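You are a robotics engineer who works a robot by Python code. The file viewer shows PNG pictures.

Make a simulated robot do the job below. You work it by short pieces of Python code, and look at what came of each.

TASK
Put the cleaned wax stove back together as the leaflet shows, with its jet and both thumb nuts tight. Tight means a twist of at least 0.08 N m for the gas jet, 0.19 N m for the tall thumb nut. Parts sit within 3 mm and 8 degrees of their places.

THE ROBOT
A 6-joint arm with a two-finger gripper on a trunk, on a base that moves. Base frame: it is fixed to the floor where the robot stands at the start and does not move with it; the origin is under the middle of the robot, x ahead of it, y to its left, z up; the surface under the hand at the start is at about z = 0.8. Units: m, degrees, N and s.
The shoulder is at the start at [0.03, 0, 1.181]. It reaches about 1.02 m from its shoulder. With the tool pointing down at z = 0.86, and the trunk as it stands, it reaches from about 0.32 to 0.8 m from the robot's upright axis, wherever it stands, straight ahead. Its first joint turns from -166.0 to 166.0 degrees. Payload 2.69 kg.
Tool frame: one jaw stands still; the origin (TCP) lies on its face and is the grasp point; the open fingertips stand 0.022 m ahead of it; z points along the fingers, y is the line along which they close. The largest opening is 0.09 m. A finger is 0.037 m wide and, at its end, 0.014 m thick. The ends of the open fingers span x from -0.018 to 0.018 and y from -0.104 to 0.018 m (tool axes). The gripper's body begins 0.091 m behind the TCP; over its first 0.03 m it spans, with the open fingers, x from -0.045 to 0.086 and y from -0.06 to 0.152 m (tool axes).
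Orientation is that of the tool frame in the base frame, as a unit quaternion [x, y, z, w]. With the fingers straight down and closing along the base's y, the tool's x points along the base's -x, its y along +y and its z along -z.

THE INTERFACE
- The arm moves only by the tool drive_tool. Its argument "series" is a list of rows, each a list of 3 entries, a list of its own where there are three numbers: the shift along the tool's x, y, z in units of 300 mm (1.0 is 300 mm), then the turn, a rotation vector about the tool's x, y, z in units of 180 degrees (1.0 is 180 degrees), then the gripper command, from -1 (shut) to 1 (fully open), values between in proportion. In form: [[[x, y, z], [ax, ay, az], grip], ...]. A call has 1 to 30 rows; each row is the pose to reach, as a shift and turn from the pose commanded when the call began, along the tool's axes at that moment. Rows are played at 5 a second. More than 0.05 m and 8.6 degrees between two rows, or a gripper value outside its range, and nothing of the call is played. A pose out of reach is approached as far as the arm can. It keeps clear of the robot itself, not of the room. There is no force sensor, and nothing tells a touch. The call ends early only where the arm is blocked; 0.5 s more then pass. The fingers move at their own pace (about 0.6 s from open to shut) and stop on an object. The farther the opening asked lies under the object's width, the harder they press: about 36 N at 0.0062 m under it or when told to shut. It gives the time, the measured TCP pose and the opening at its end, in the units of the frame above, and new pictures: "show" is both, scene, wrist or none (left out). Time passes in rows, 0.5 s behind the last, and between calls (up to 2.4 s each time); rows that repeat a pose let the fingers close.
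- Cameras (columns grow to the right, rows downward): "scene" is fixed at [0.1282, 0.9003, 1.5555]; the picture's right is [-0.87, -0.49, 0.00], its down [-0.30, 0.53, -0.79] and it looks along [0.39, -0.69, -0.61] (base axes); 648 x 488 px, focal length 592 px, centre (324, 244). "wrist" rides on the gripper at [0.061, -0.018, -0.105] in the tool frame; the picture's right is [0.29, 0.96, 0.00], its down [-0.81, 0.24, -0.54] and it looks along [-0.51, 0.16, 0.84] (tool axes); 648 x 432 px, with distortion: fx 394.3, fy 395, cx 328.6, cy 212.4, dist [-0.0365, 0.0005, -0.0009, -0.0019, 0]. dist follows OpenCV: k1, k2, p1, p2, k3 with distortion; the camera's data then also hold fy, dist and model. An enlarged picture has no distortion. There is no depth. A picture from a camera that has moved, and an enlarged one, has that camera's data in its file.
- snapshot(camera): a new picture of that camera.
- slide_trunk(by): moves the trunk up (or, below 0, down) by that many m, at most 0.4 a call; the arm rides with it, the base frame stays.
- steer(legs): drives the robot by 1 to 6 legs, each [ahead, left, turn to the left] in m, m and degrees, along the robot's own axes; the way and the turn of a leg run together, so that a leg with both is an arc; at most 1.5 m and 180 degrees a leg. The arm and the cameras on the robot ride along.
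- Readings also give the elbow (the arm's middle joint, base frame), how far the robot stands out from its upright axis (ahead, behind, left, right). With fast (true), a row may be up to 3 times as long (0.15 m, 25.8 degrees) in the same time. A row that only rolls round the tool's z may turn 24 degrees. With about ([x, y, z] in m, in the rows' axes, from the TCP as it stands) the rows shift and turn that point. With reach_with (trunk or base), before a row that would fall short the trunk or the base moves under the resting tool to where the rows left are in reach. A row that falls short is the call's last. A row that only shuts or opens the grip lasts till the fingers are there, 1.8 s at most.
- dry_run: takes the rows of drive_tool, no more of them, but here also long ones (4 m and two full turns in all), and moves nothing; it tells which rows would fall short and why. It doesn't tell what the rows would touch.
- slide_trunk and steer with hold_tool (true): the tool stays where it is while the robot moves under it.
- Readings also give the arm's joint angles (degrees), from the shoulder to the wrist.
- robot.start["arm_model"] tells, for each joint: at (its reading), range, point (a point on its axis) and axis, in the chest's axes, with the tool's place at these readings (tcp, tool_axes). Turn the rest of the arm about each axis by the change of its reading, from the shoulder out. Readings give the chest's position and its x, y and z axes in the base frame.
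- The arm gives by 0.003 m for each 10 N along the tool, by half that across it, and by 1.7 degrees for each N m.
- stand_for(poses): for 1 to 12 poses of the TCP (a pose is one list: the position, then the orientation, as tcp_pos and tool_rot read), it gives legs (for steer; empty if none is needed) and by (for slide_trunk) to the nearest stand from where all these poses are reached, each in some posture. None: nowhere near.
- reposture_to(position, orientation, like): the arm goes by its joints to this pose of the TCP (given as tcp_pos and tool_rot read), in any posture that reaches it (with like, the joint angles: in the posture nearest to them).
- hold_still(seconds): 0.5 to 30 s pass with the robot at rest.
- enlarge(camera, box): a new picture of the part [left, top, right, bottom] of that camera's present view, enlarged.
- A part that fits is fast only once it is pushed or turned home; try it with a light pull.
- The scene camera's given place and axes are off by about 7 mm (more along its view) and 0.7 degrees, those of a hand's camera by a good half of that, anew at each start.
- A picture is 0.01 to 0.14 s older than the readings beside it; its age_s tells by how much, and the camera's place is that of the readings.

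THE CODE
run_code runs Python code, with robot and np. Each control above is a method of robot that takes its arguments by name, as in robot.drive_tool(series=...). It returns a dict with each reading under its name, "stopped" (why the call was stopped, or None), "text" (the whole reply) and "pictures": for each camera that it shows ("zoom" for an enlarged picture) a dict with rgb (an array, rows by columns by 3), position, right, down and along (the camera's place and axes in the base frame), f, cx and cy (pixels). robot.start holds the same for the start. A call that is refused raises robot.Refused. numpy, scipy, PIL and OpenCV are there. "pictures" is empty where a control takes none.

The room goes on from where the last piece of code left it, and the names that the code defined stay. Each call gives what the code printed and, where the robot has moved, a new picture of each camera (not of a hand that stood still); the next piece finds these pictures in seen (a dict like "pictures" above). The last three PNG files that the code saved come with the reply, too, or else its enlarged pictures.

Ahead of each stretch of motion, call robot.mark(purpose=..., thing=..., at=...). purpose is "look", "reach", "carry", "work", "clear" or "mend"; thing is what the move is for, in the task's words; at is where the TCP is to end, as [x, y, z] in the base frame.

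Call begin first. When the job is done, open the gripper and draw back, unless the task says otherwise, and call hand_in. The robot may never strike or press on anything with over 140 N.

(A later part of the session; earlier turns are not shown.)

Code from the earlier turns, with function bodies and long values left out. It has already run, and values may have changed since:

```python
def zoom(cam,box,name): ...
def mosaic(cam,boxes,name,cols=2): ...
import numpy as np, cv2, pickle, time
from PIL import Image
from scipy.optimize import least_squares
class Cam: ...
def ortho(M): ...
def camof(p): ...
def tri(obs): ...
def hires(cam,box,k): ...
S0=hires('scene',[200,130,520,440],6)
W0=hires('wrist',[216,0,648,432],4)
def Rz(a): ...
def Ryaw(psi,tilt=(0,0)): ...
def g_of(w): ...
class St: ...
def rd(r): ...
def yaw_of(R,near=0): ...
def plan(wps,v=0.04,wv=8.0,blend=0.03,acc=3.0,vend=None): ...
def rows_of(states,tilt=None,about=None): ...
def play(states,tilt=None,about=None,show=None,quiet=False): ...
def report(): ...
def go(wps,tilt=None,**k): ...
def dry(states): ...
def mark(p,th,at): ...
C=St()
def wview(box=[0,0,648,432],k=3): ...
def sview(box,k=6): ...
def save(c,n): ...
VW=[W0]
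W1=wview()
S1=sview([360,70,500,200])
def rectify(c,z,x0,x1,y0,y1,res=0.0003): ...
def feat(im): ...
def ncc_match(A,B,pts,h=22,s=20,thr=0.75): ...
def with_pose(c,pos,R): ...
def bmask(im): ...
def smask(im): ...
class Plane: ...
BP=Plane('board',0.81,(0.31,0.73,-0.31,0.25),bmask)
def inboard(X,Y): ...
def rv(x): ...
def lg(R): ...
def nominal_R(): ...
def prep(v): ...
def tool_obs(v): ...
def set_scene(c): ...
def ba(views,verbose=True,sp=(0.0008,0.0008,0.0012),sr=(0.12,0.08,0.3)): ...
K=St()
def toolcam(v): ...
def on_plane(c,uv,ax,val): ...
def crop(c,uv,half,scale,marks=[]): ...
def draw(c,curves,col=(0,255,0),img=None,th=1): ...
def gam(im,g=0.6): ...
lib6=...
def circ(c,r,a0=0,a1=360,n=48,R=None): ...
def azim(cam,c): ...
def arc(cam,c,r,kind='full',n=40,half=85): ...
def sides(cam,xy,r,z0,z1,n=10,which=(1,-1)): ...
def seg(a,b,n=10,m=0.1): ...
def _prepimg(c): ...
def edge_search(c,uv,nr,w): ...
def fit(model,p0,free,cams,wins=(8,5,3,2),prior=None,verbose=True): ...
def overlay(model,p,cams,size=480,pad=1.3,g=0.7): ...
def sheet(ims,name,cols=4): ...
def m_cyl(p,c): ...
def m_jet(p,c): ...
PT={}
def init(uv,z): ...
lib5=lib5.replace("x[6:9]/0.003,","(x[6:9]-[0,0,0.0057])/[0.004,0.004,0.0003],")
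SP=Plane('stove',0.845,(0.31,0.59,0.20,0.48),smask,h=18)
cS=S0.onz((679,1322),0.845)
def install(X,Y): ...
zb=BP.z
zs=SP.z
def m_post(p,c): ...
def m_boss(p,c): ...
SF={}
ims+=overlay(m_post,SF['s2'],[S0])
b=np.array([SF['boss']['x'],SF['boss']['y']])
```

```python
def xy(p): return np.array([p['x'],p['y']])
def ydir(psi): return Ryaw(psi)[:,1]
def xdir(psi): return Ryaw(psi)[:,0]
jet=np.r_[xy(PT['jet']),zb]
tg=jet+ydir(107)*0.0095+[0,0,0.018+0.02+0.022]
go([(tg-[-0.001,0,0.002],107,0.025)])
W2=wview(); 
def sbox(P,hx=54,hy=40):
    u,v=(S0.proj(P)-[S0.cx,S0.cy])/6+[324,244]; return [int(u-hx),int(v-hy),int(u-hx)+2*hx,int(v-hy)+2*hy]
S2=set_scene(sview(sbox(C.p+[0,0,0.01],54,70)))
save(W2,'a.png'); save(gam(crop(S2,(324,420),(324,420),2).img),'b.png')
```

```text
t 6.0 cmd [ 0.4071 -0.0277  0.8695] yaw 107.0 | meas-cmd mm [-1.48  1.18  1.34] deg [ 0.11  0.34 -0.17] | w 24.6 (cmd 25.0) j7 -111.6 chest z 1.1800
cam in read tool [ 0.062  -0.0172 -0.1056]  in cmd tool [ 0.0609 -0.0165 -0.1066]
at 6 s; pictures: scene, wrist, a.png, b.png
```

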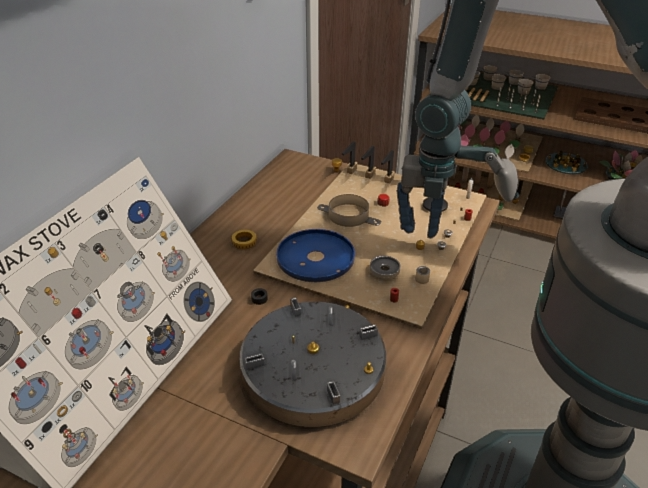

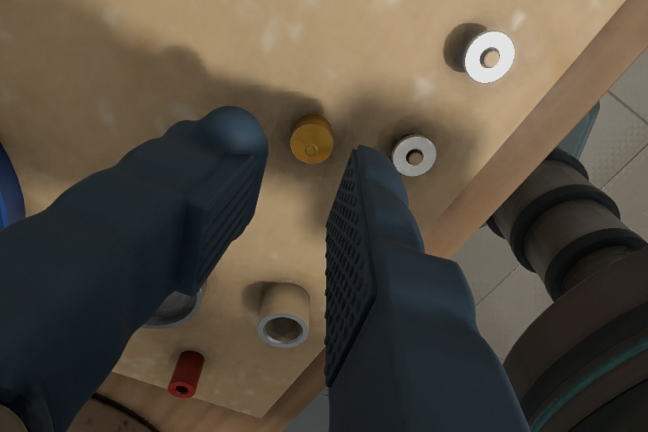

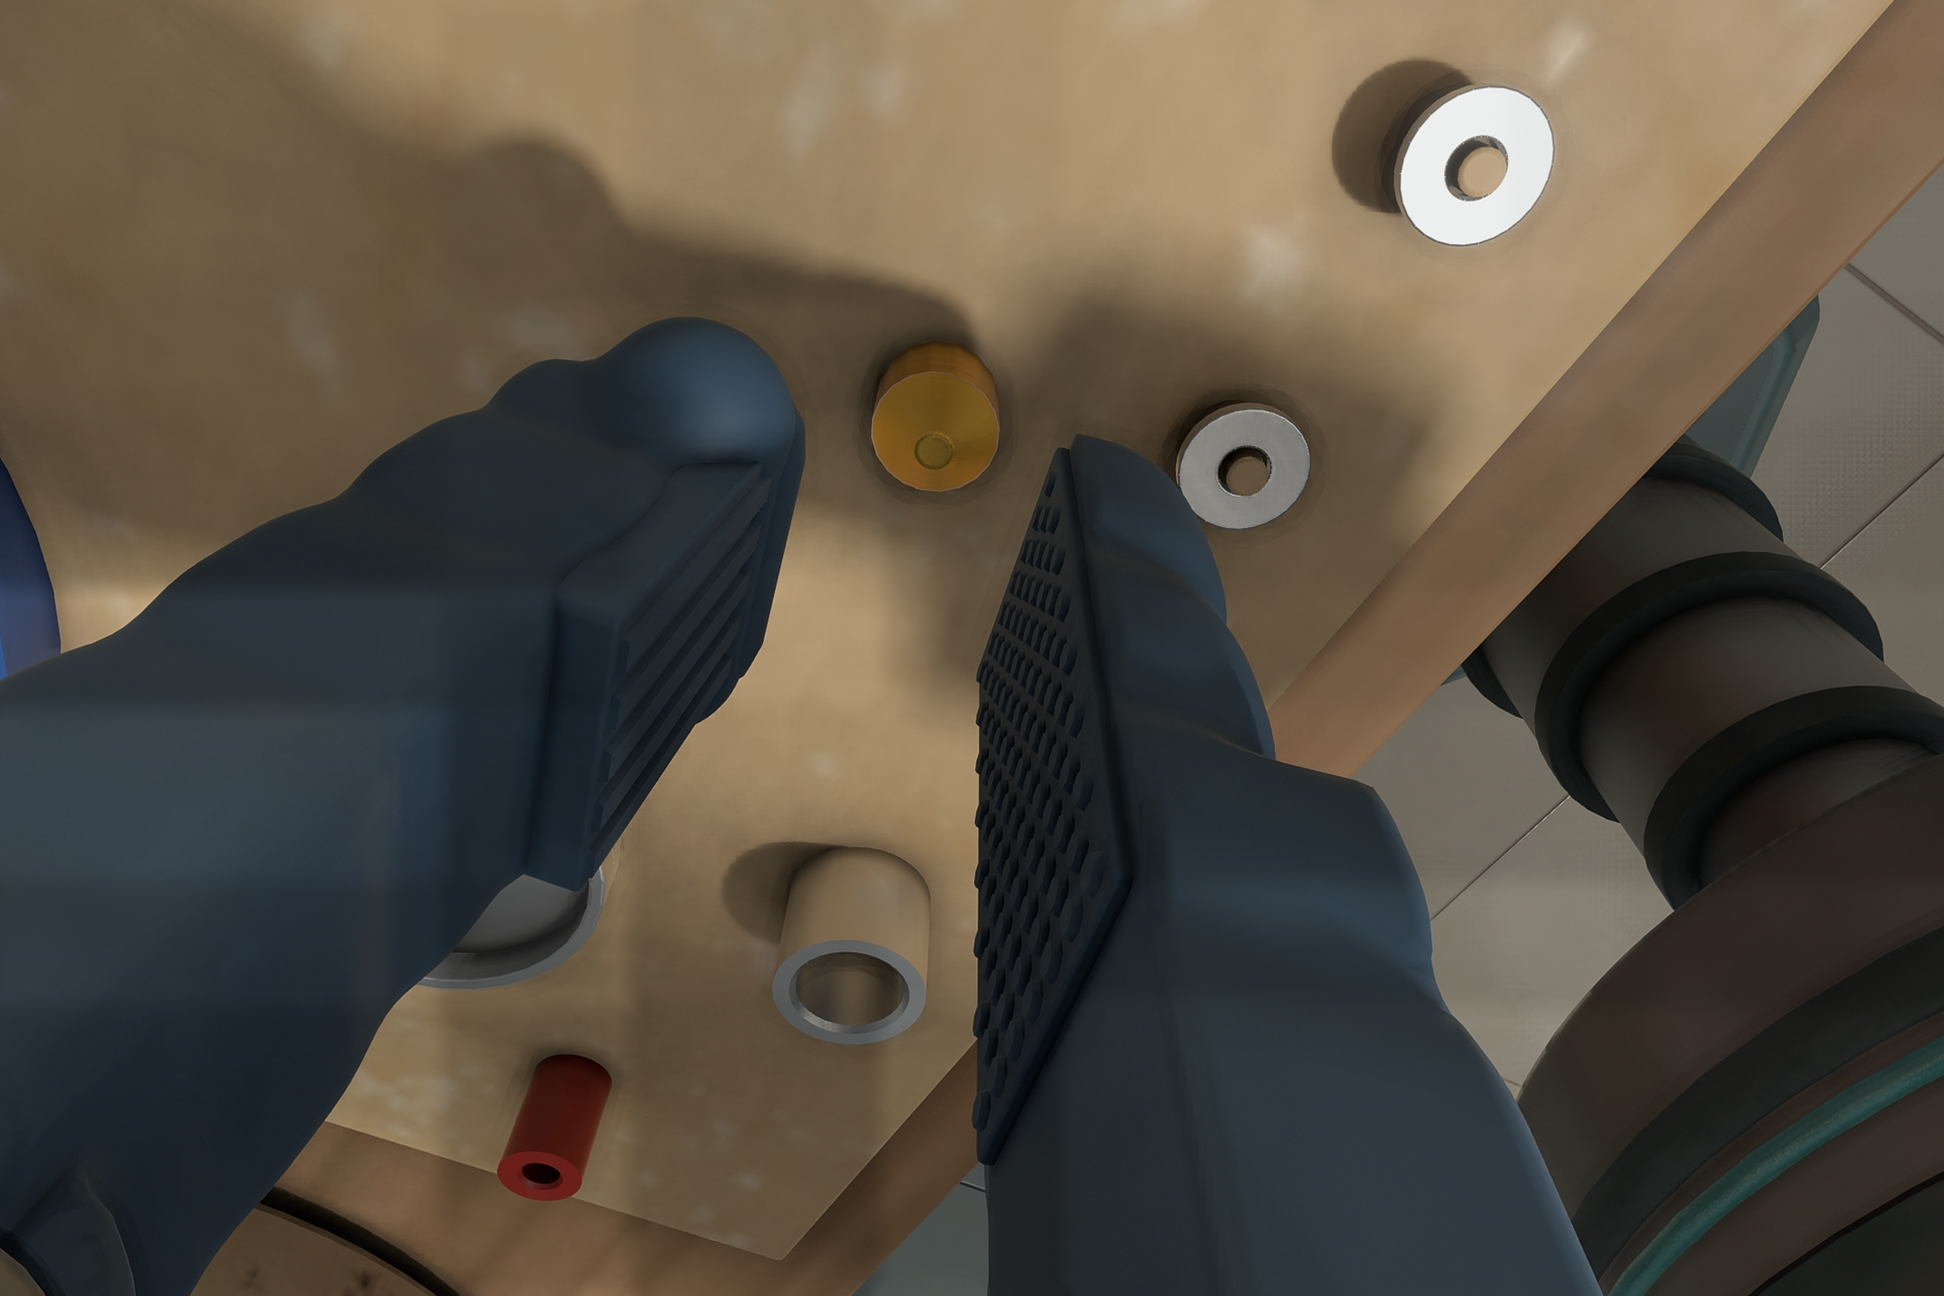

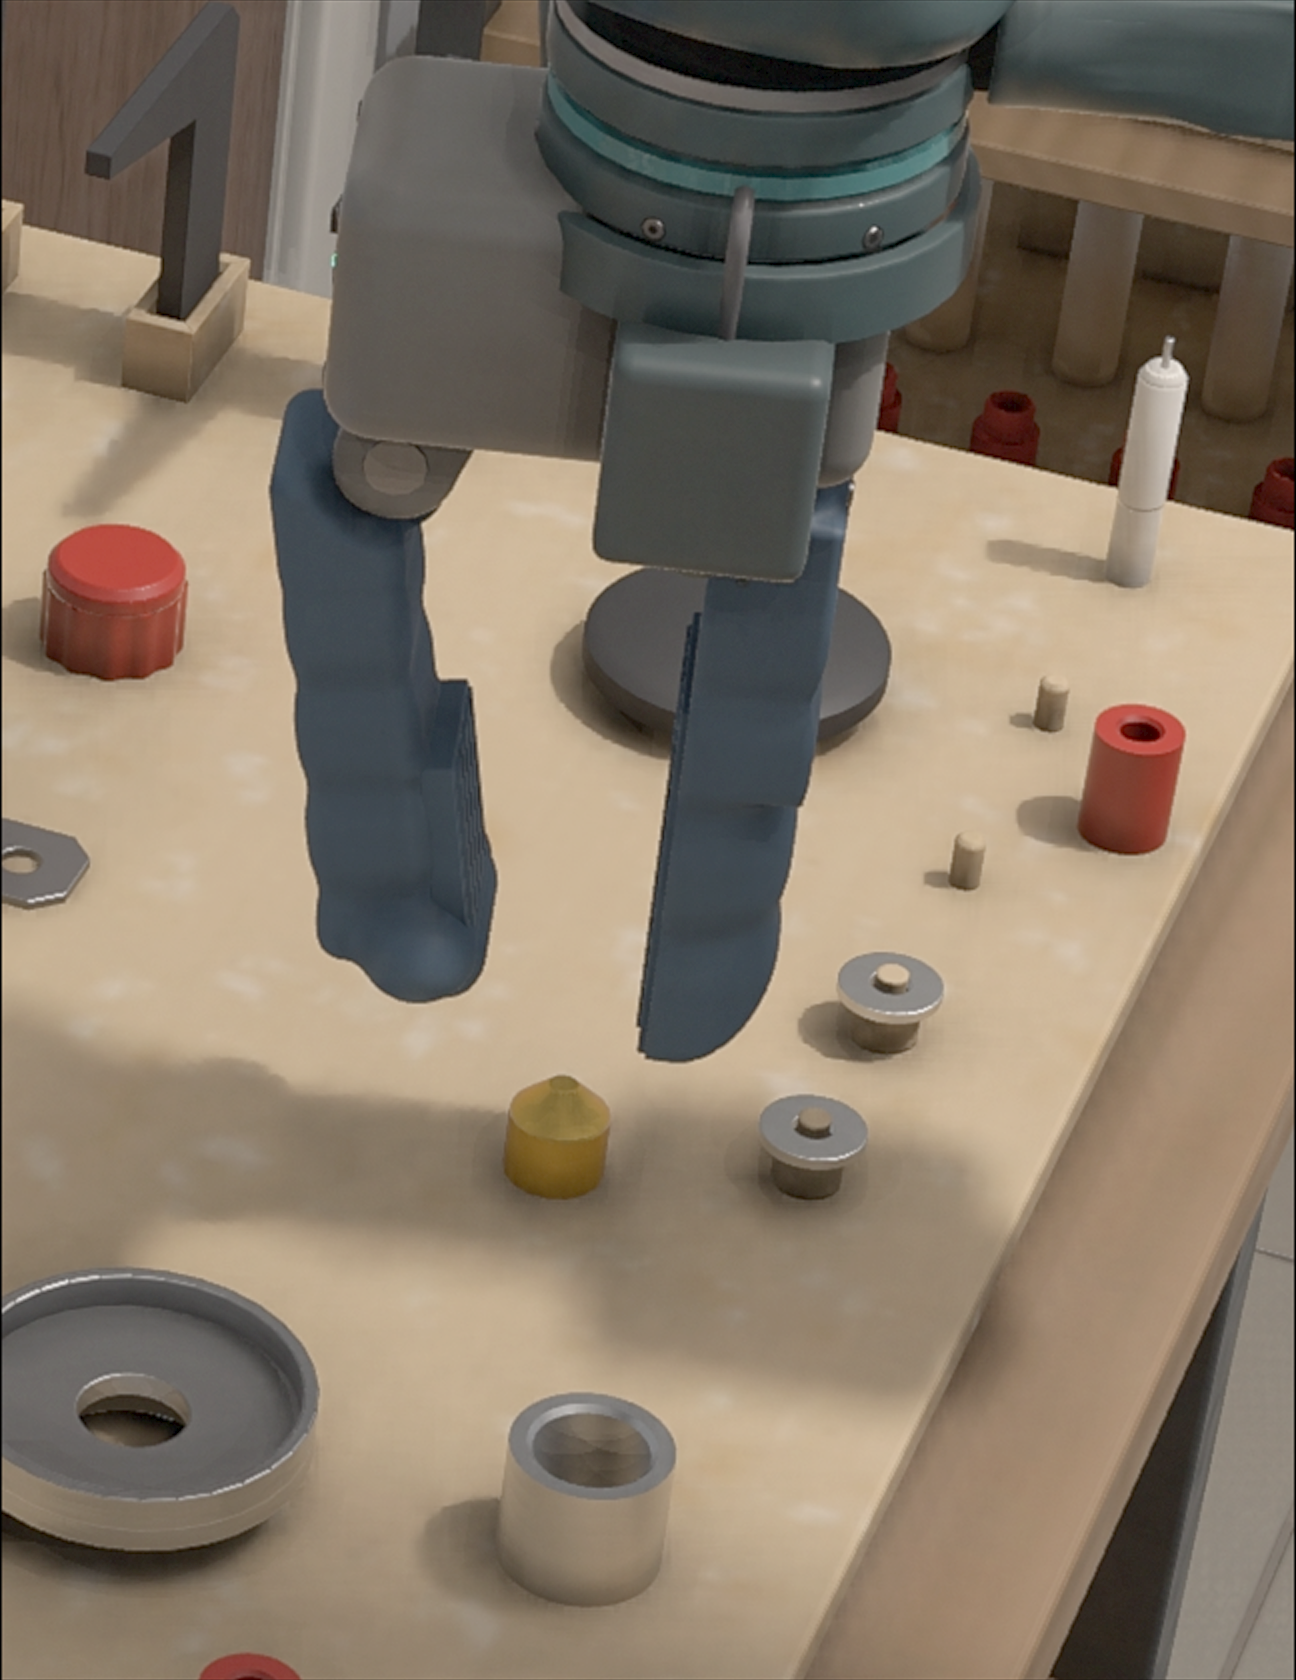

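```python
def init_pose(v):
    prep(v); ob=tool_obs(v)
    p=(ob[0][0]+ob[1][0]+ob[2][0]+K.off)/3; R=ob[1][1]
    v.T=(p,R); v.pos=p+R@K.mp; v.R=R@K.mR
def rematch(v,search=12):
    for n,pl in K.planes.items():
        try: v.mt[n]=pl.match(S0,v,search=search,tol=2,thr=0.75)
        except Exception as e: v.mt[n]={}
    print({n:len(m) for n,m in v.mt.items()})
init_pose(W2); rematch(W2)
W2.pts={'jet tip':np.array((933.5,451.5)),'w1':np.array((1245,476.)),'w2':np.array((1483,173.))}
ba(VW); set_scene(S2); set_scene(S1)
def intool(c,T): p,R=T; return with_pose(c,R.T@(c.pos-p),R.T@c.R)
def sph_sil(c,cen,r,a0,a1,n=20):
    d=cen-c.pos; L=np.linalg.norm(d); d=d/L; e1=c.R[:,0]-d*(d@c.R[:,0]); e1/=np.linalg.norm(e1); e2=np.cross(d,e1)
    a=np.radians(np.linspace(a0,a1,n)); rr=r*np.sqrt(1-(r/L)**2)
    return cen-d*r*r/L+rr*(np.cos(a)[:,None]*e1+np.sin(a)[:,None]*e2)
def cap_line(c,y,z,r,x0,x1,sgn=1):
    d=np.array([y-c.pos[1],z-c.pos[2]]); L=np.linalg.norm(d); d/=L; nrm=np.array([d[1],-d[0]])*sgn
    q=np.array([y,z])-d*r*r/L+nrm*r*np.sqrt(1-(r/L)**2)
    return np.c_[np.linspace(x0,x1,10),np.full(10,q[0]),np.full(10,q[1])]
def m_cap(p,c):
    if c.kind=='wrist': return [sph_sil(c,np.array([p['l'],p['y'],p['z']]),p['r'],-140,-20),cap_line(c,p['y'],p['z'],p['r'],-0.008,0.008)]
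    return [sph_sil(c,np.array([-p['l'],p['y'],p['z']]),p['r'],20,140)]
cams=[intool(W2,W2.T),intool(S2,W2.T)]
print(tri([(cams[0],(690,425)),(cams[1],(210,467))]))
cp=fit(m_cap,dict(l=0.008,y=-0.033,z=0.009,r=0.0098),['l','y','z','r'],cams,wins=(20,12,6,3))
sheet(overlay(m_cap,cp,cams,size=700,pad=2.2),'a.png')
print('body tip',tri([(cams[0],(1079,435)),(cams[1],(322,527))]))
for n,uv in {'pad tip':(1062,449),'body tip':(1079,435),'far':(978,668)}.items(): print(n,on_plane(cams[0],uv,2,0.022)*1000,on_plane(cams[0],uv,2,0.020)*1000)
for n,uv in {'pad tip':(319,512),'body tip':(321.5,526),'low':(338,530)}.items(): print(n,on_plane(cams[1],uv,0,-0.015)*1000)
```

```text
{'board': 24, 'stove': 0}
n118 rms 0.12 yaw    0 [-0.8 -0.6  0.9] [ 0.6  0.8 -0.3] [-0.8 -0.6  0.9] [-0.02  0.02  0.03] [ 0.03  0.04 -0.03]
n101 rms 0.12 yaw   80 [-0.7  0.6 -0.2] [ 0.8 -0.5 -0.6] [-1.5  0.1  2.3] [ 0.01 -0.03 -0.02] [-0.14 -0.1   0.14]
n 27 rms 0.15 yaw  107 [ 0.1 -0.7  0.2] [ 0.2  0.5 -0.3] [-1.4  0.5  1.6] [-0.01  0.04 -0.  ] [ 0.12  0.23 -0.2 ]
scene d [-0.6 -5.1 -7. ] [-0.24  0.01 -0.33] sd [4.5 3.2 1.5] [0.02 0.02 0.24]
mount [ 60.87 -21.32 -99.31] [-0.07  0.03 -0.09] sd [0.63 0.61 0.3 ] [0.05 0.05 0.24] off [-1.01 -0.    1.31]
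planes {'board': np.float64(0.8116), 'stove': np.float64(0.8457)} [0.91 0.84]
(array([ 0.006 , -0.0367,  0.0183]), [np.float64(0.0004220490612294239), np.float64(0.00042204906122945523)])
l=10.05(0.10) y=-35.24(0.06) z=7.42(0.14) r=10.99(0.07) | med px 0.31
body tip (array([0.009 , 0.0047, 0.0389]), [np.float64(0.002039680337322926), np.float64(0.0020396803373229216)])
pad tip [13.3697  2.0781 22.    ] [14.1527  1.6923 20.    ]
body tip [15.4698  3.3289 22.    ] [16.2182  2.9224 20.    ]
far [-17.1502   1.5329  22.    ] [-15.864    1.1561  20.    ]
pad tip [-15.       1.0786  15.8825]
body tip [-15.       2.4653  21.3614]
low [-15.       7.8988  22.1292]
at 6 s; pictures: a.png
```

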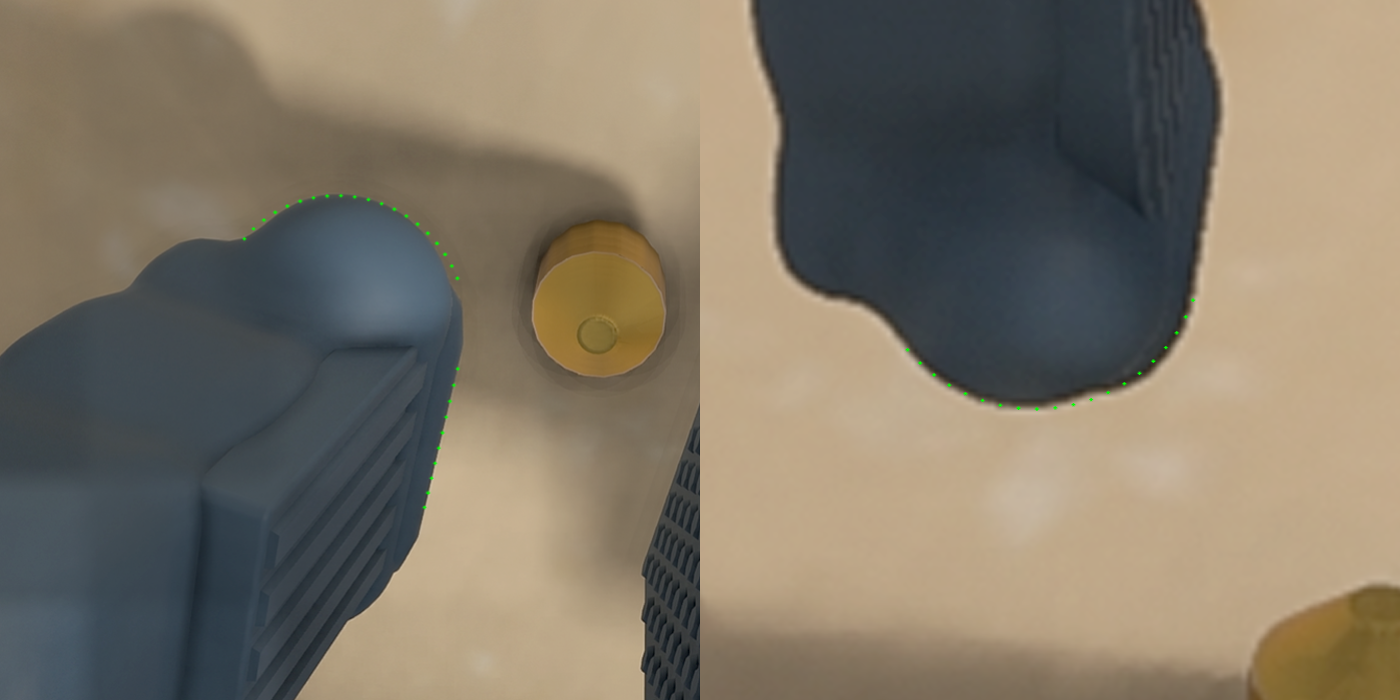

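```python
a=crop(W2,(700,540),(260,260),1.8); b=crop(S2,(205,440),(65,75),6.2); c=crop(W1,(480,470),(260,260),1.8); d=crop(S1,(265,510),(75,75),6.2)
def st(im): 
    x=im.astype(np.float32); return np.clip((x-10)*3.0,0,255).astype(np.uint8)
sheet([st(a.img),st(b.img),st(c.img),st(d.img)],'a.png',2)
```

```text
at 6 s; pictures: a.png
```

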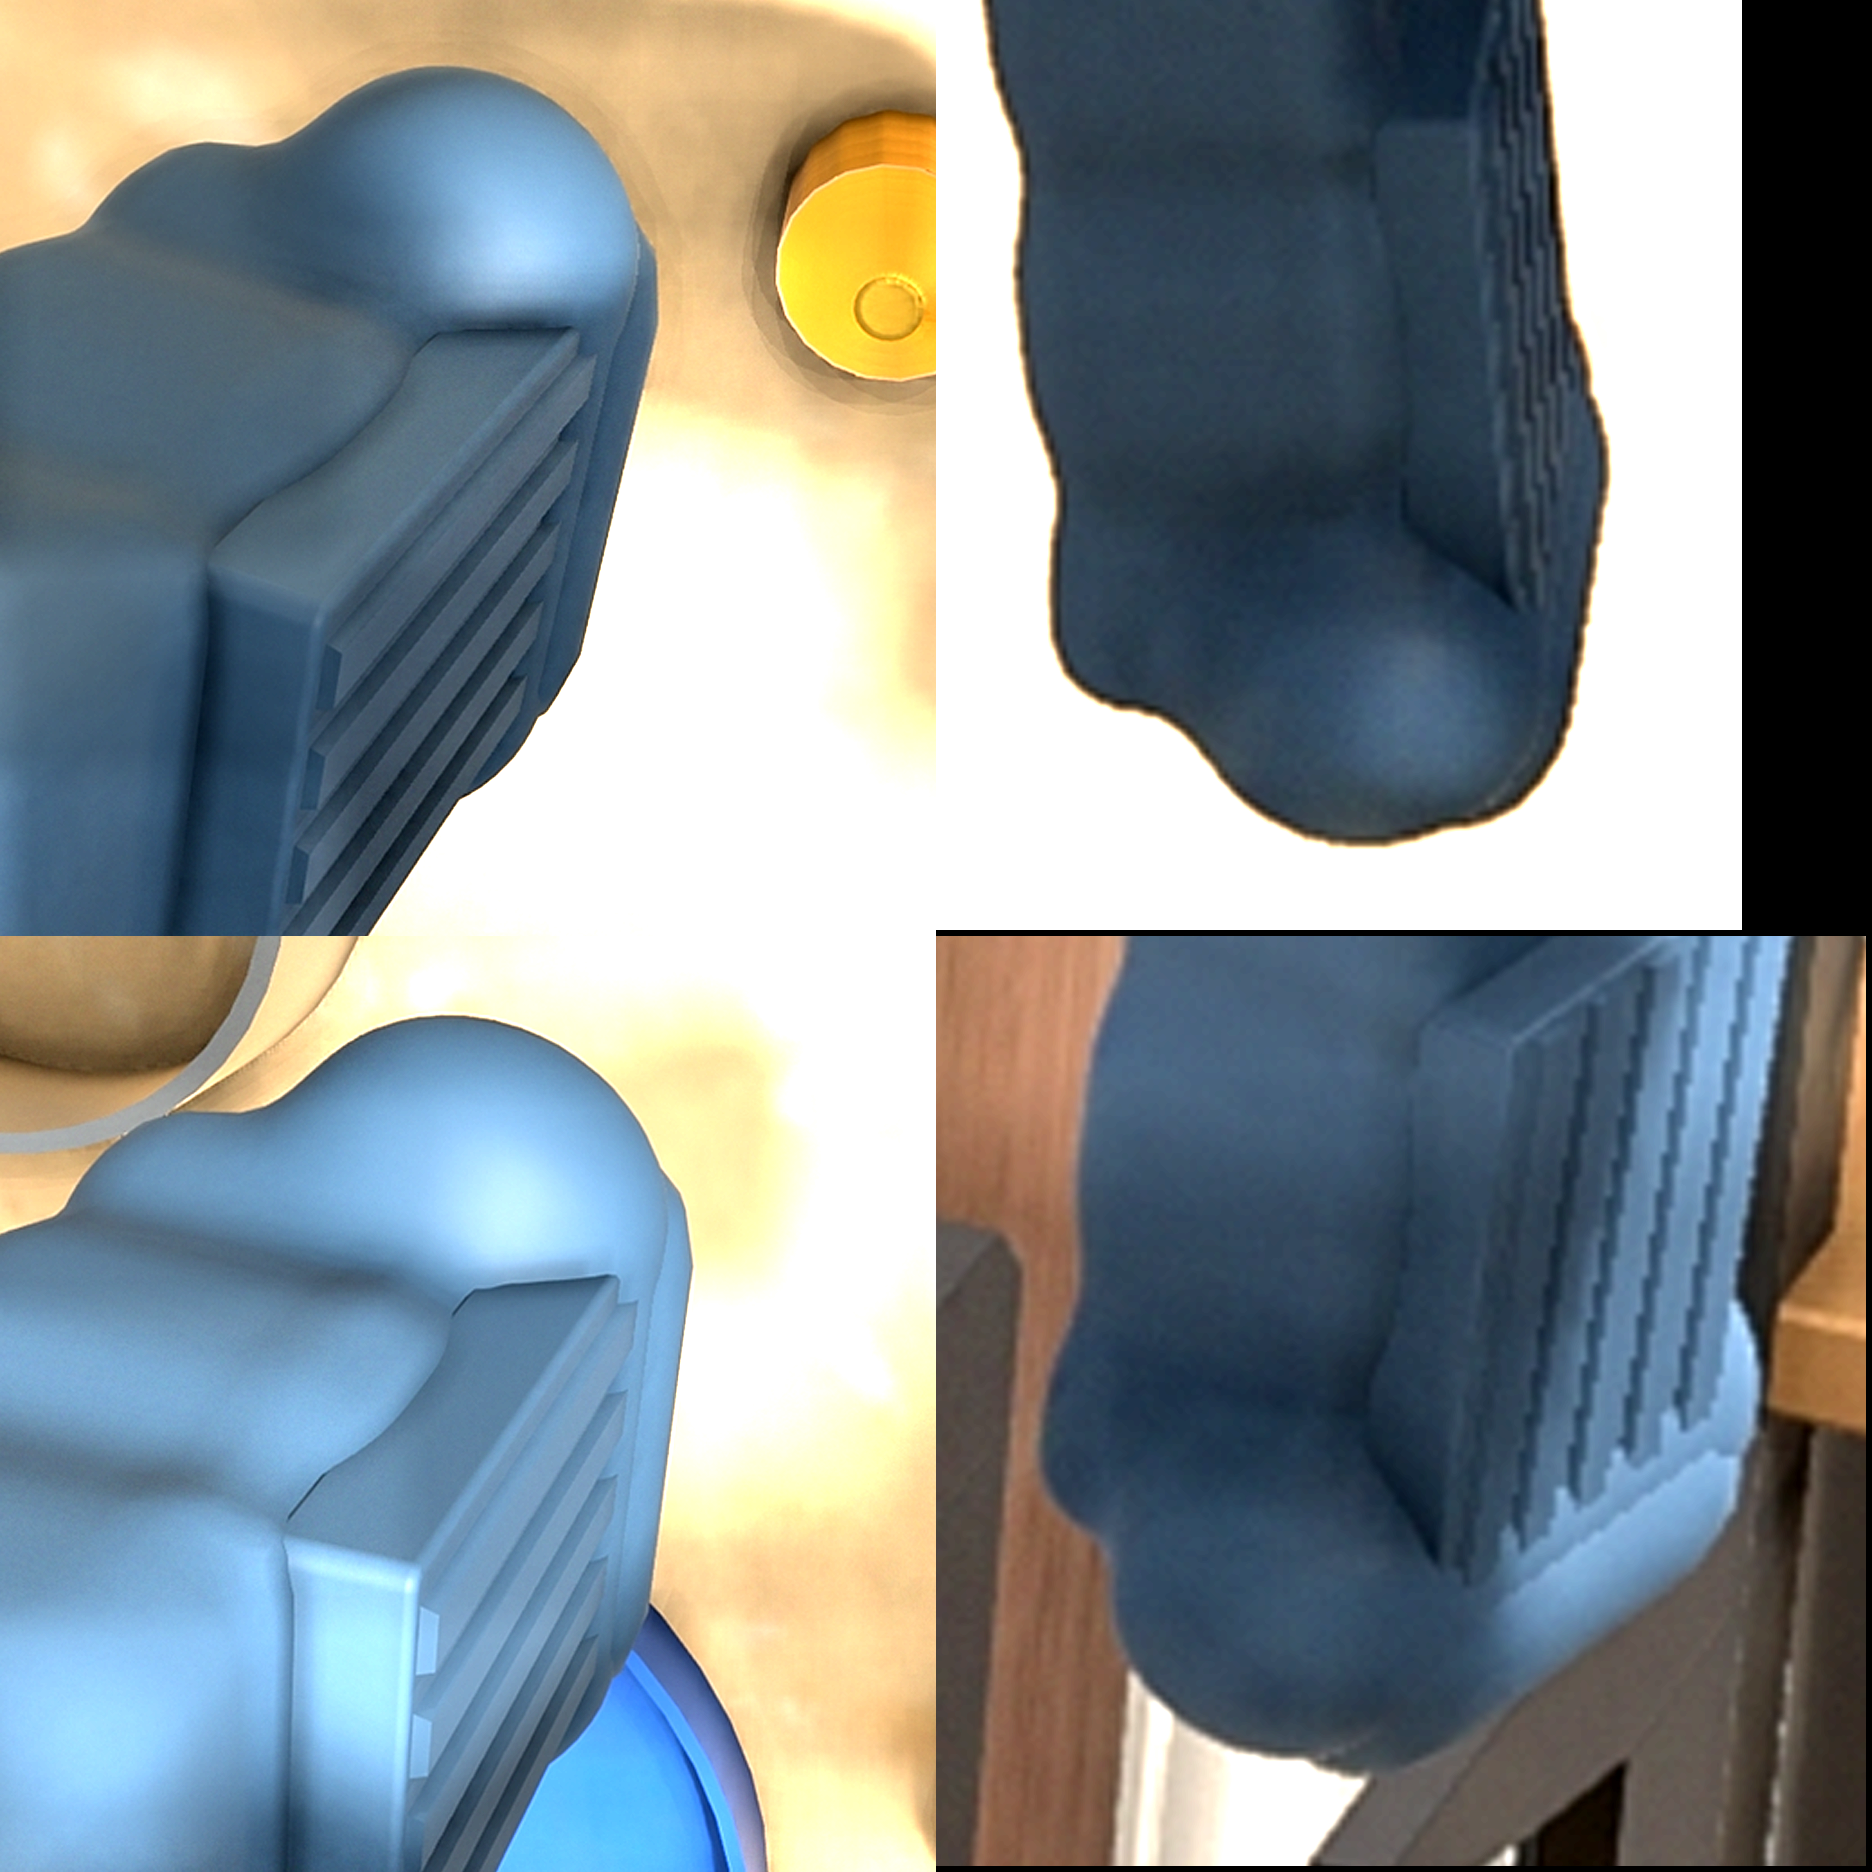

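```python
for uv in [(805,458),(804,418),(763,644),(743,676)]:
    print(uv,[ (on_plane(cams[0],uv,2,z)*1000).round(1) for z in (0.010,0.014,0.018)])
for x in (-0.006,-0.009): print(on_plane(cams[1],(224.8,480.3),0,x)*1000)
def m_cap2(p,c):
    if c.kind=='wrist': return [sph_sil(c,np.array([p['l'],p['y'],p['z']]),p['r'],-25,5,6),cap_line(c,p['y'],p['z'],p['r'],-0.008,0.008),sph_sil(c,np.array([-p['l'],p['y'],p['z']]),p['r'],15,45,6)]
    return [sph_sil(c,np.array([-p['l'],p['y'],p['z']]),p['r'],5,85),cap_line(c,p['y'],p['z'],p['r'],-0.008,0.008)]
cp2=fit(m_cap2,dict(l=0.009,y=-0.0295,z=0.012,r=0.0056),['l','y','z','r'],cams,wins=(8,6,3,2))
sheet(overlay(m_cap2,cp2,cams,size=700,pad=2.2),'a.png')
```

```text
(805, 458) [array([  9.7, -24.5,  10. ]), array([  7.9, -24.6,  14. ]), array([  6. , -24.7,  18. ])]
(804, 418) [array([ 13.9, -25.5,  10. ]), array([ 12.1, -25.6,  14. ]), array([ 10.4, -25.8,  18. ])]
(763, 644) [array([-13.2, -24.2,  10. ]), array([-15.9, -24.3,  14. ]), array([-18.6, -24.4,  18. ])]
(743, 676) [array([-18. , -25.5,  10. ]), array([-20.9, -25.7,  14. ]), array([-23.8, -25.8,  18. ])]
[ -6.     -30.5627  14.4166]
[ -9.     -30.4614  12.2627]
l=8.49(0.20) y=-33.65(0.53) z=9.71(0.46) r=9.30(0.55) | med px 0.48
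at 6 s; pictures: a.png
```

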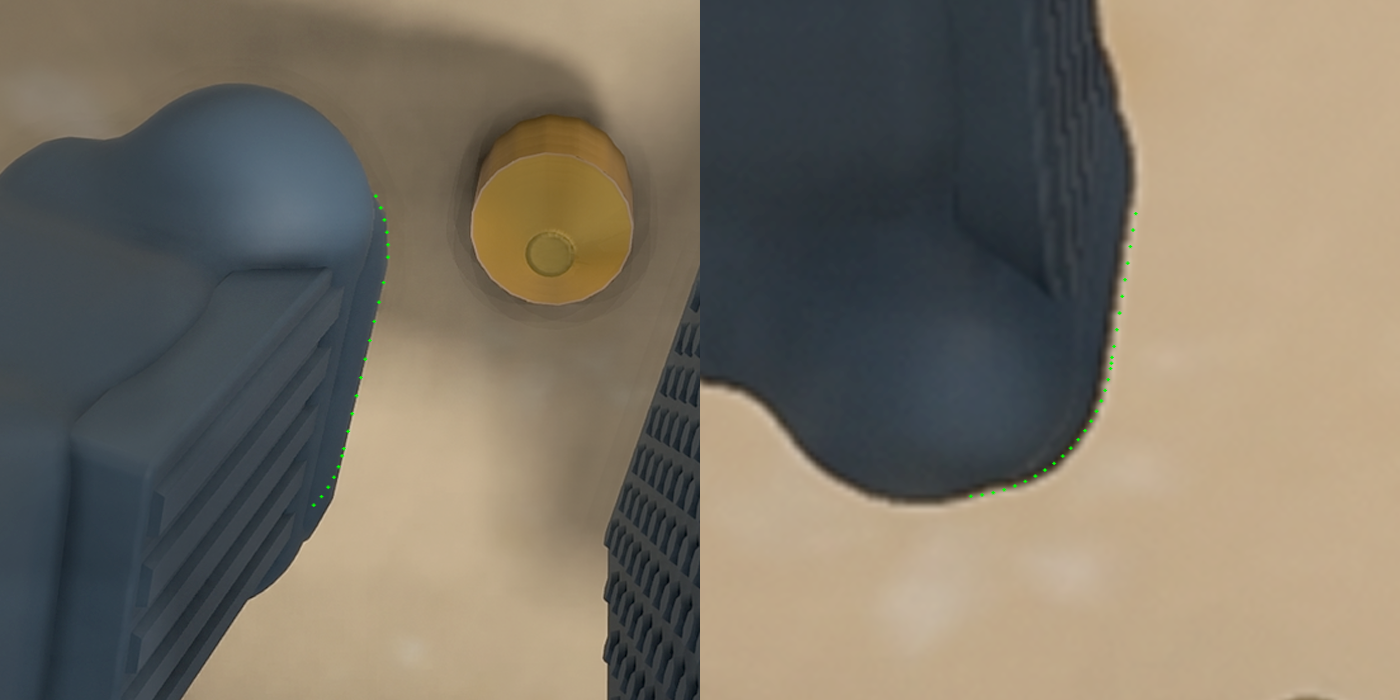

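```python
zb=BP.z; zs=SP.z
PT['jet']=fit(m_jet,dict(PT['jet'],z=zb),['x','y','r','h','H','rt'],[S0,W0,W1,W2])
jet=np.r_[xy(PT['jet']),zb]
C.err=W2.T[0]-C.p; print('err',C.err)
tg=jet+ydir(107)*0.0088+[0,0,0.0224]
print(tg-C.err-C.p)
mark('reach','gas jet',tg)
go([(tg-C.err+[0,0,0.012],107,0.023,0.02),(tg-C.err,107,0.022,0.008)],acc=2)
W3=wview([160,0,560,280]); init_pose(W3); rematch(W3)
S3=set_scene(sview(sbox(jet+[0,0,0.015])))
sheet([gam(crop(W3,(450,500),330,1.4).img),gam(crop(S3,(324,240),150,3.08).img)],'a.png')
```

```text
x=415.09(0.02) y=-24.91(0.03) r=8.43(0.02) h=12.07(0.10) H=17.97(0.10) rt=2.49(0.04) | med px 0.29
err [-0.0014  0.0005  0.0016]
[ 0.001  -0.0003 -0.0371]
t 7.2 cmd [ 0.408  -0.028   0.8324] yaw 107.0 | meas-cmd mm [0.66 1.08 1.51] deg [-0.25  0.04 -0.17] | w 21.9 (cmd 22.0) j7 -106.5 chest z 1.1811
cam in read tool [ 0.0617 -0.0173 -0.1062]  in cmd tool [ 0.0605 -0.0183 -0.1079]
{'board': 4, 'stove': 0}
at 7 s; pictures: scene, wrist, a.png
```

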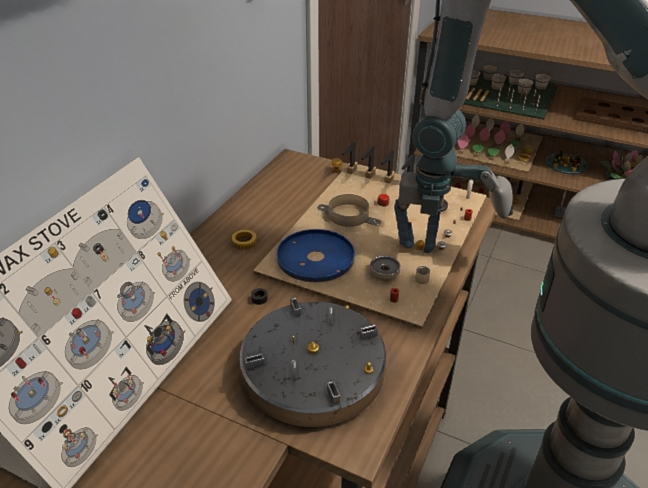

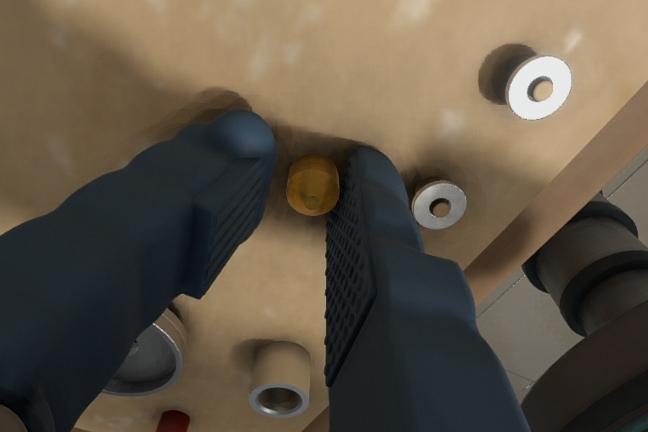

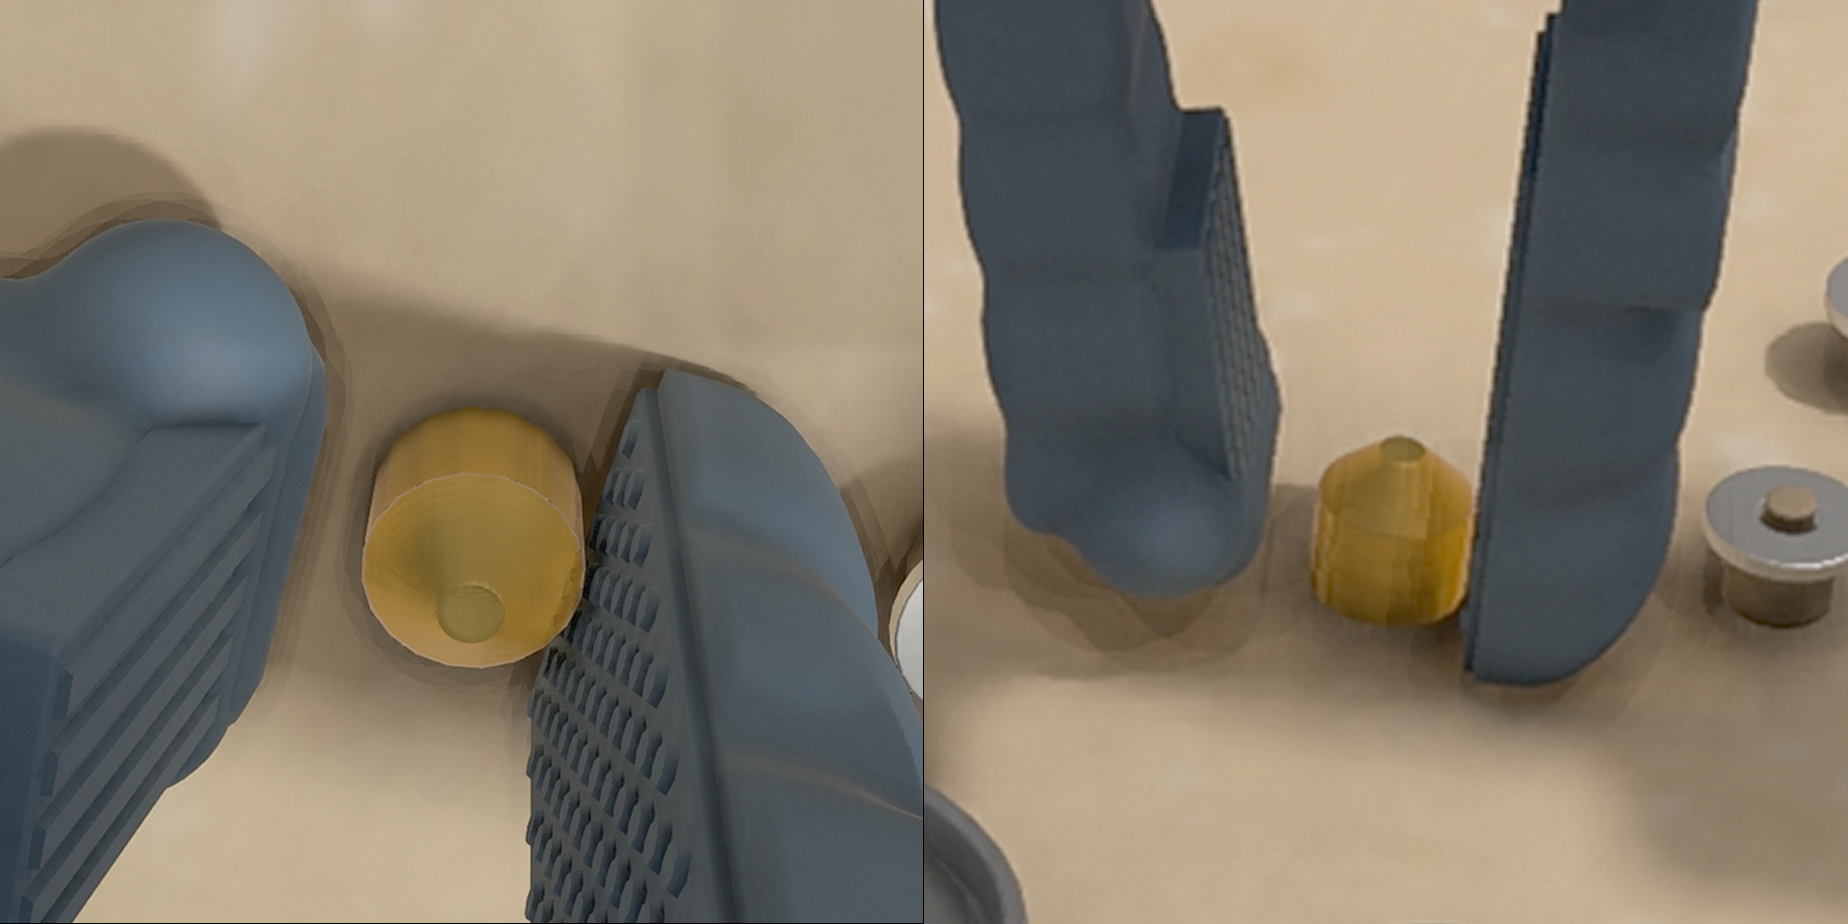

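```python
def m_washer(p,c):
    xy_=(p['x'],p['y']); z1=p['z']+p['h']
    return [arc(c,(*xy_,z1),p['r'],'back',n=60),arc(c,(*xy_,z1-p['t']),p['r'],'front',half=70),arc(c,(*xy_,z1),p['r'],'front',half=70),arc(c,(*xy_,z1),p['ri'],'front')]
ims=[]
for n in ('w1','w2'):
    q=K.FP[n]; PT[n]=fit(m_washer,dict(x=q[0],y=q[1],z=zb,h=0.0102,t=0.002,r=0.0089,ri=0.0035),['x','y','h','t','r','ri'],[S0,W1,W2],wins=(6,4,2)); ims+=overlay(m_washer,PT[n],[S0,W2])
PT['tube']=fit(m_cyl,dict(init((1335,894),zb),r=0.0127,h=0.0225,ri=0.0097),['x','y','r','h','ri'],[S0,W2],wins=(5,3,2)); ims+=overlay(m_cyl,PT['tube'],[S0,W2])
PT['sp1']=fit(m_cyl,dict(init((1165,1018),zb),r=0.0079,h=0.0215,ri=0.0034),['x','y','r','h','ri'],[S0,W2]); ims+=overlay(m_cyl,PT['sp1'],[S0,W2])
sheet(ims,'a.png')
MOD={'jet':m_jet,'w1':m_washer,'w2':m_washer,'tube':m_cyl,'sp1':m_cyl,'sp2':m_cyl,'collar':m_cyl}
def locate(v,items,wins=(16,8,4,2),show=None):
    """shift the wrist view so that the known parts fit; items: list of (model,params)"""
    def model(p,c):
        d=np.array([p['dx'],p['dy'],p['dz']]); return [P-d for m,q in items for P in m(q,c)]
    p=fit(model,dict(dx=0.,dy=0.,dz=0.),['dx','dy','dz'],[v],wins=wins,prior={k:(0,0.0015) for k in('dx','dy','dz')})
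    d=np.array([p['dx'],p['dy'],p['dz']]); v.pos=v.pos+d; v.T=(v.T[0]+d,v.T[1])
    print('true tcp',v.T[0],'true-cmd mm',((v.T[0]-v.cmd[0])*1000).round(2))
    if show: save(draw(v,[P for m,q in items for P in m(q,v)],img=gam(v.img)),show)
locate(W3,[(MOD[n],PT[n]) for n in('jet','w1','w2')],show='b.png')
print('jet in tool',W3.T[1].T@(jet-W3.T[0])*1000)
```

```text
x=377.01(0.02) y=-43.20(0.02) h=11.12(0.04) t=2.49(0.07) r=8.78(0.01) ri=3.55(0.02) | med px 0.20
x=379.55(0.02) y=-88.15(0.01) h=11.18(0.04) t=2.55(0.08) r=8.77(0.01) ri=3.63(0.02) | med px 0.25
x=374.92(0.02) y=65.23(0.02) r=12.99(0.02) h=22.05(0.02) ri=10.16(0.02) | med px 0.12
x=398.72(0.02) y=142.78(0.04) r=7.87(0.02) h=21.46(0.04) ri=3.39(0.03) | med px 0.27
dx=-0.41(0.02) dy=0.44(0.01) dz=-0.53(0.04) | med px 0.27
true tcp [ 0.4075 -0.0271  0.8337] true-cmd mm [-0.57  0.85  1.34]
jet in tool [ 0.0234 -8.0345 22.1369]
at 7 s; pictures: a.png, b.png
```

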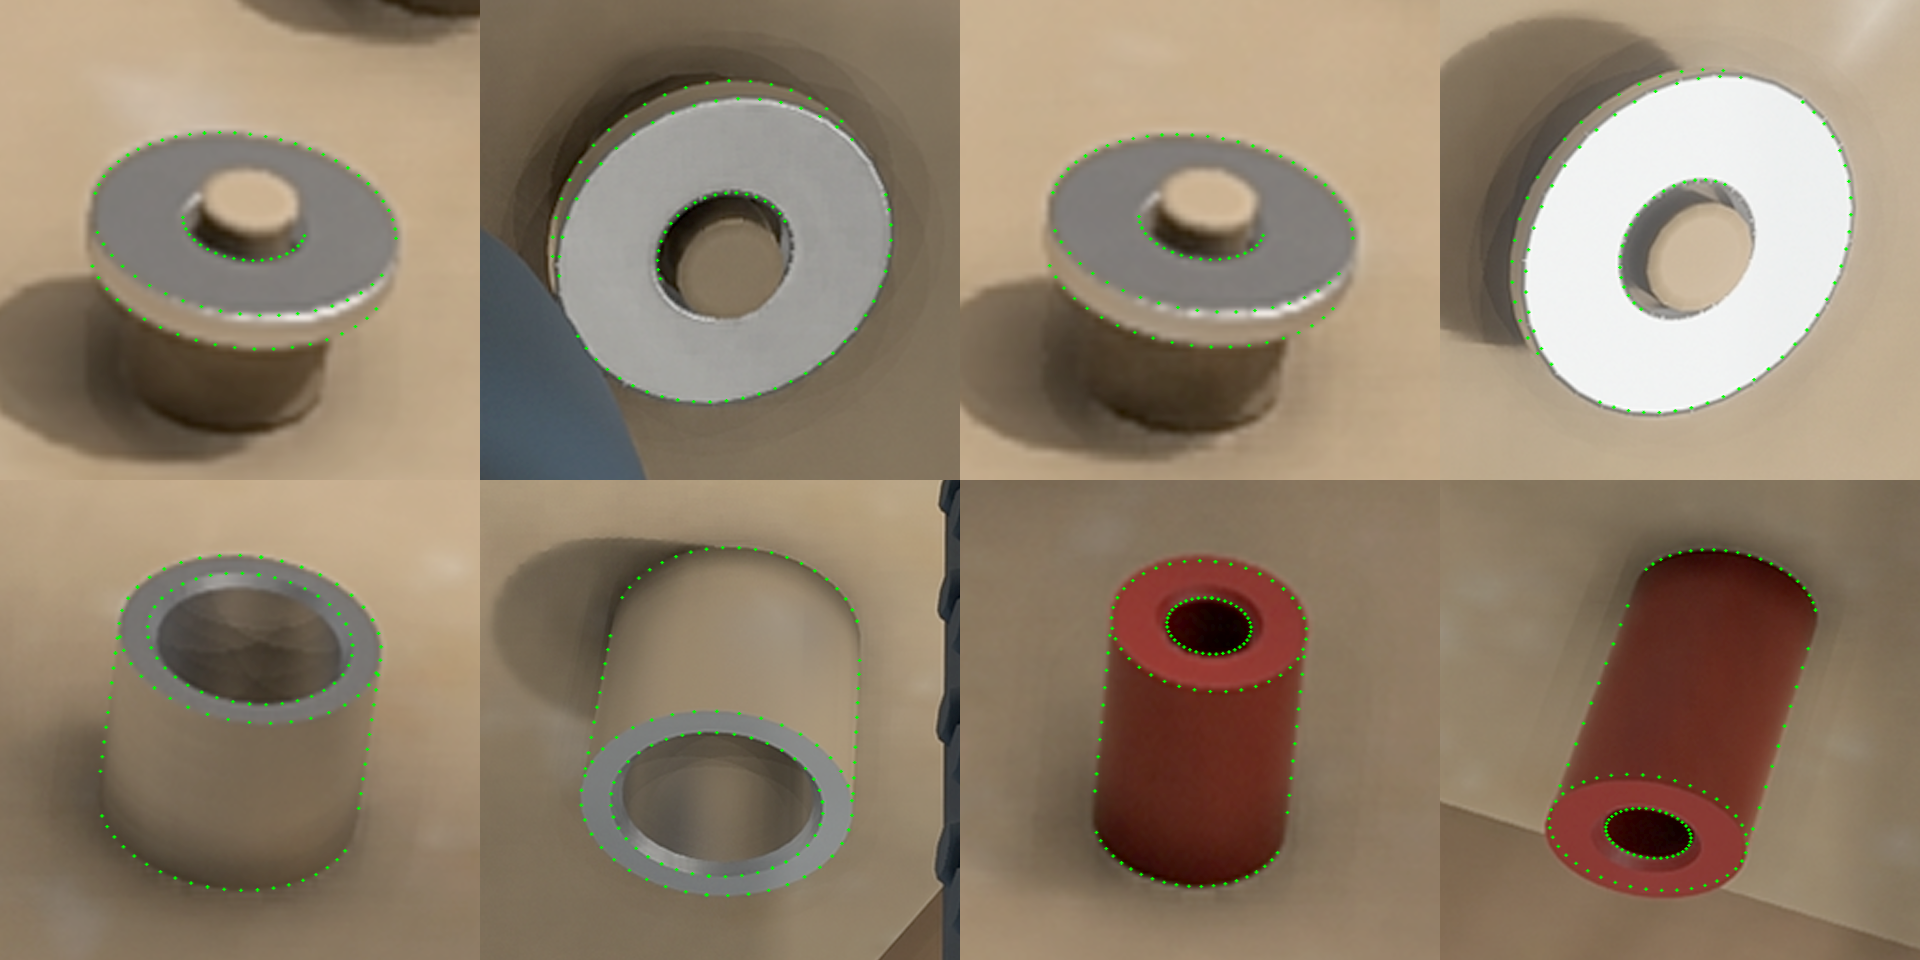

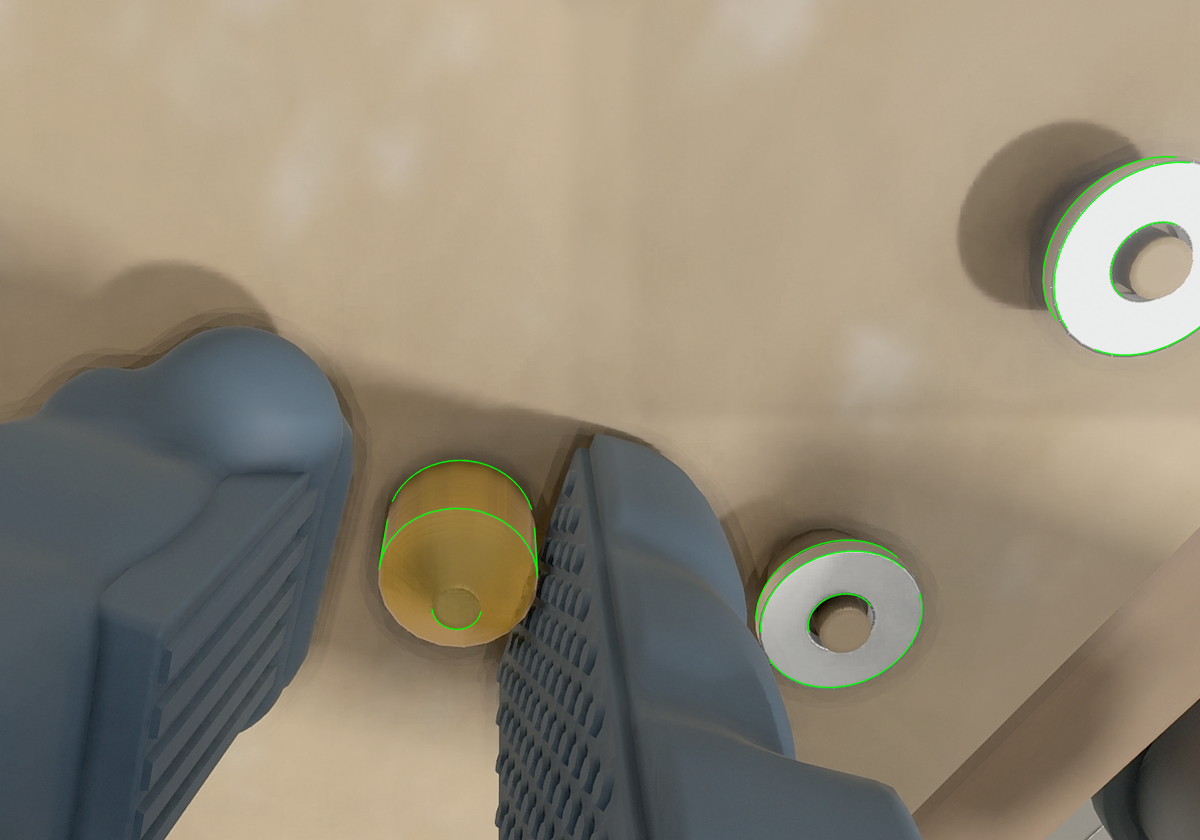

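```python
def grip(w,n=1):
    return play([np.r_[C.p,C.psi,w]]*n)
grip(0.012)
W4=wview([216,100,432,244]); init_pose(W4); W4.T=W3.T; W4.pos=W3.pos.copy(); W4.R=W3.R.copy()
S4=set_scene(sview(sbox(jet+[0,0,0.015])))
sheet([gam(crop(W4,(300,240),200,2.3).img),gam(crop(S4,(324,240),150,3.08).img)],'a.png')
q=fit(m_jet,PT['jet'],['x','y','z'],[S4,W4],wins=(10,5,3,2)); print(W3.T[1].T@(np.array([q['x'],q['y'],q['z']])-W3.T[0])*1000)
sheet(overlay(m_jet,q,[W4,S4]),'b.png')
```

```text
t 8.1 cmd [ 0.408  -0.028   0.8324] yaw 107.0 | meas-cmd mm [-0.04  0.78  3.21] deg [ 0.02 -0.16 -0.17] | w 14.3 (cmd 12.0) j7 -109.7 chest z 1.1811
cam in read tool [ 0.0609 -0.0179 -0.1044]  in cmd tool [ 0.0601 -0.0177 -0.1077]
x=414.47(0.03) y=-25.02(0.03) z=812.47(0.05) | med px 0.49
[-0.0456 -7.3981 21.2344]
at 8 s; pictures: scene, wrist, a.png, b.png
```

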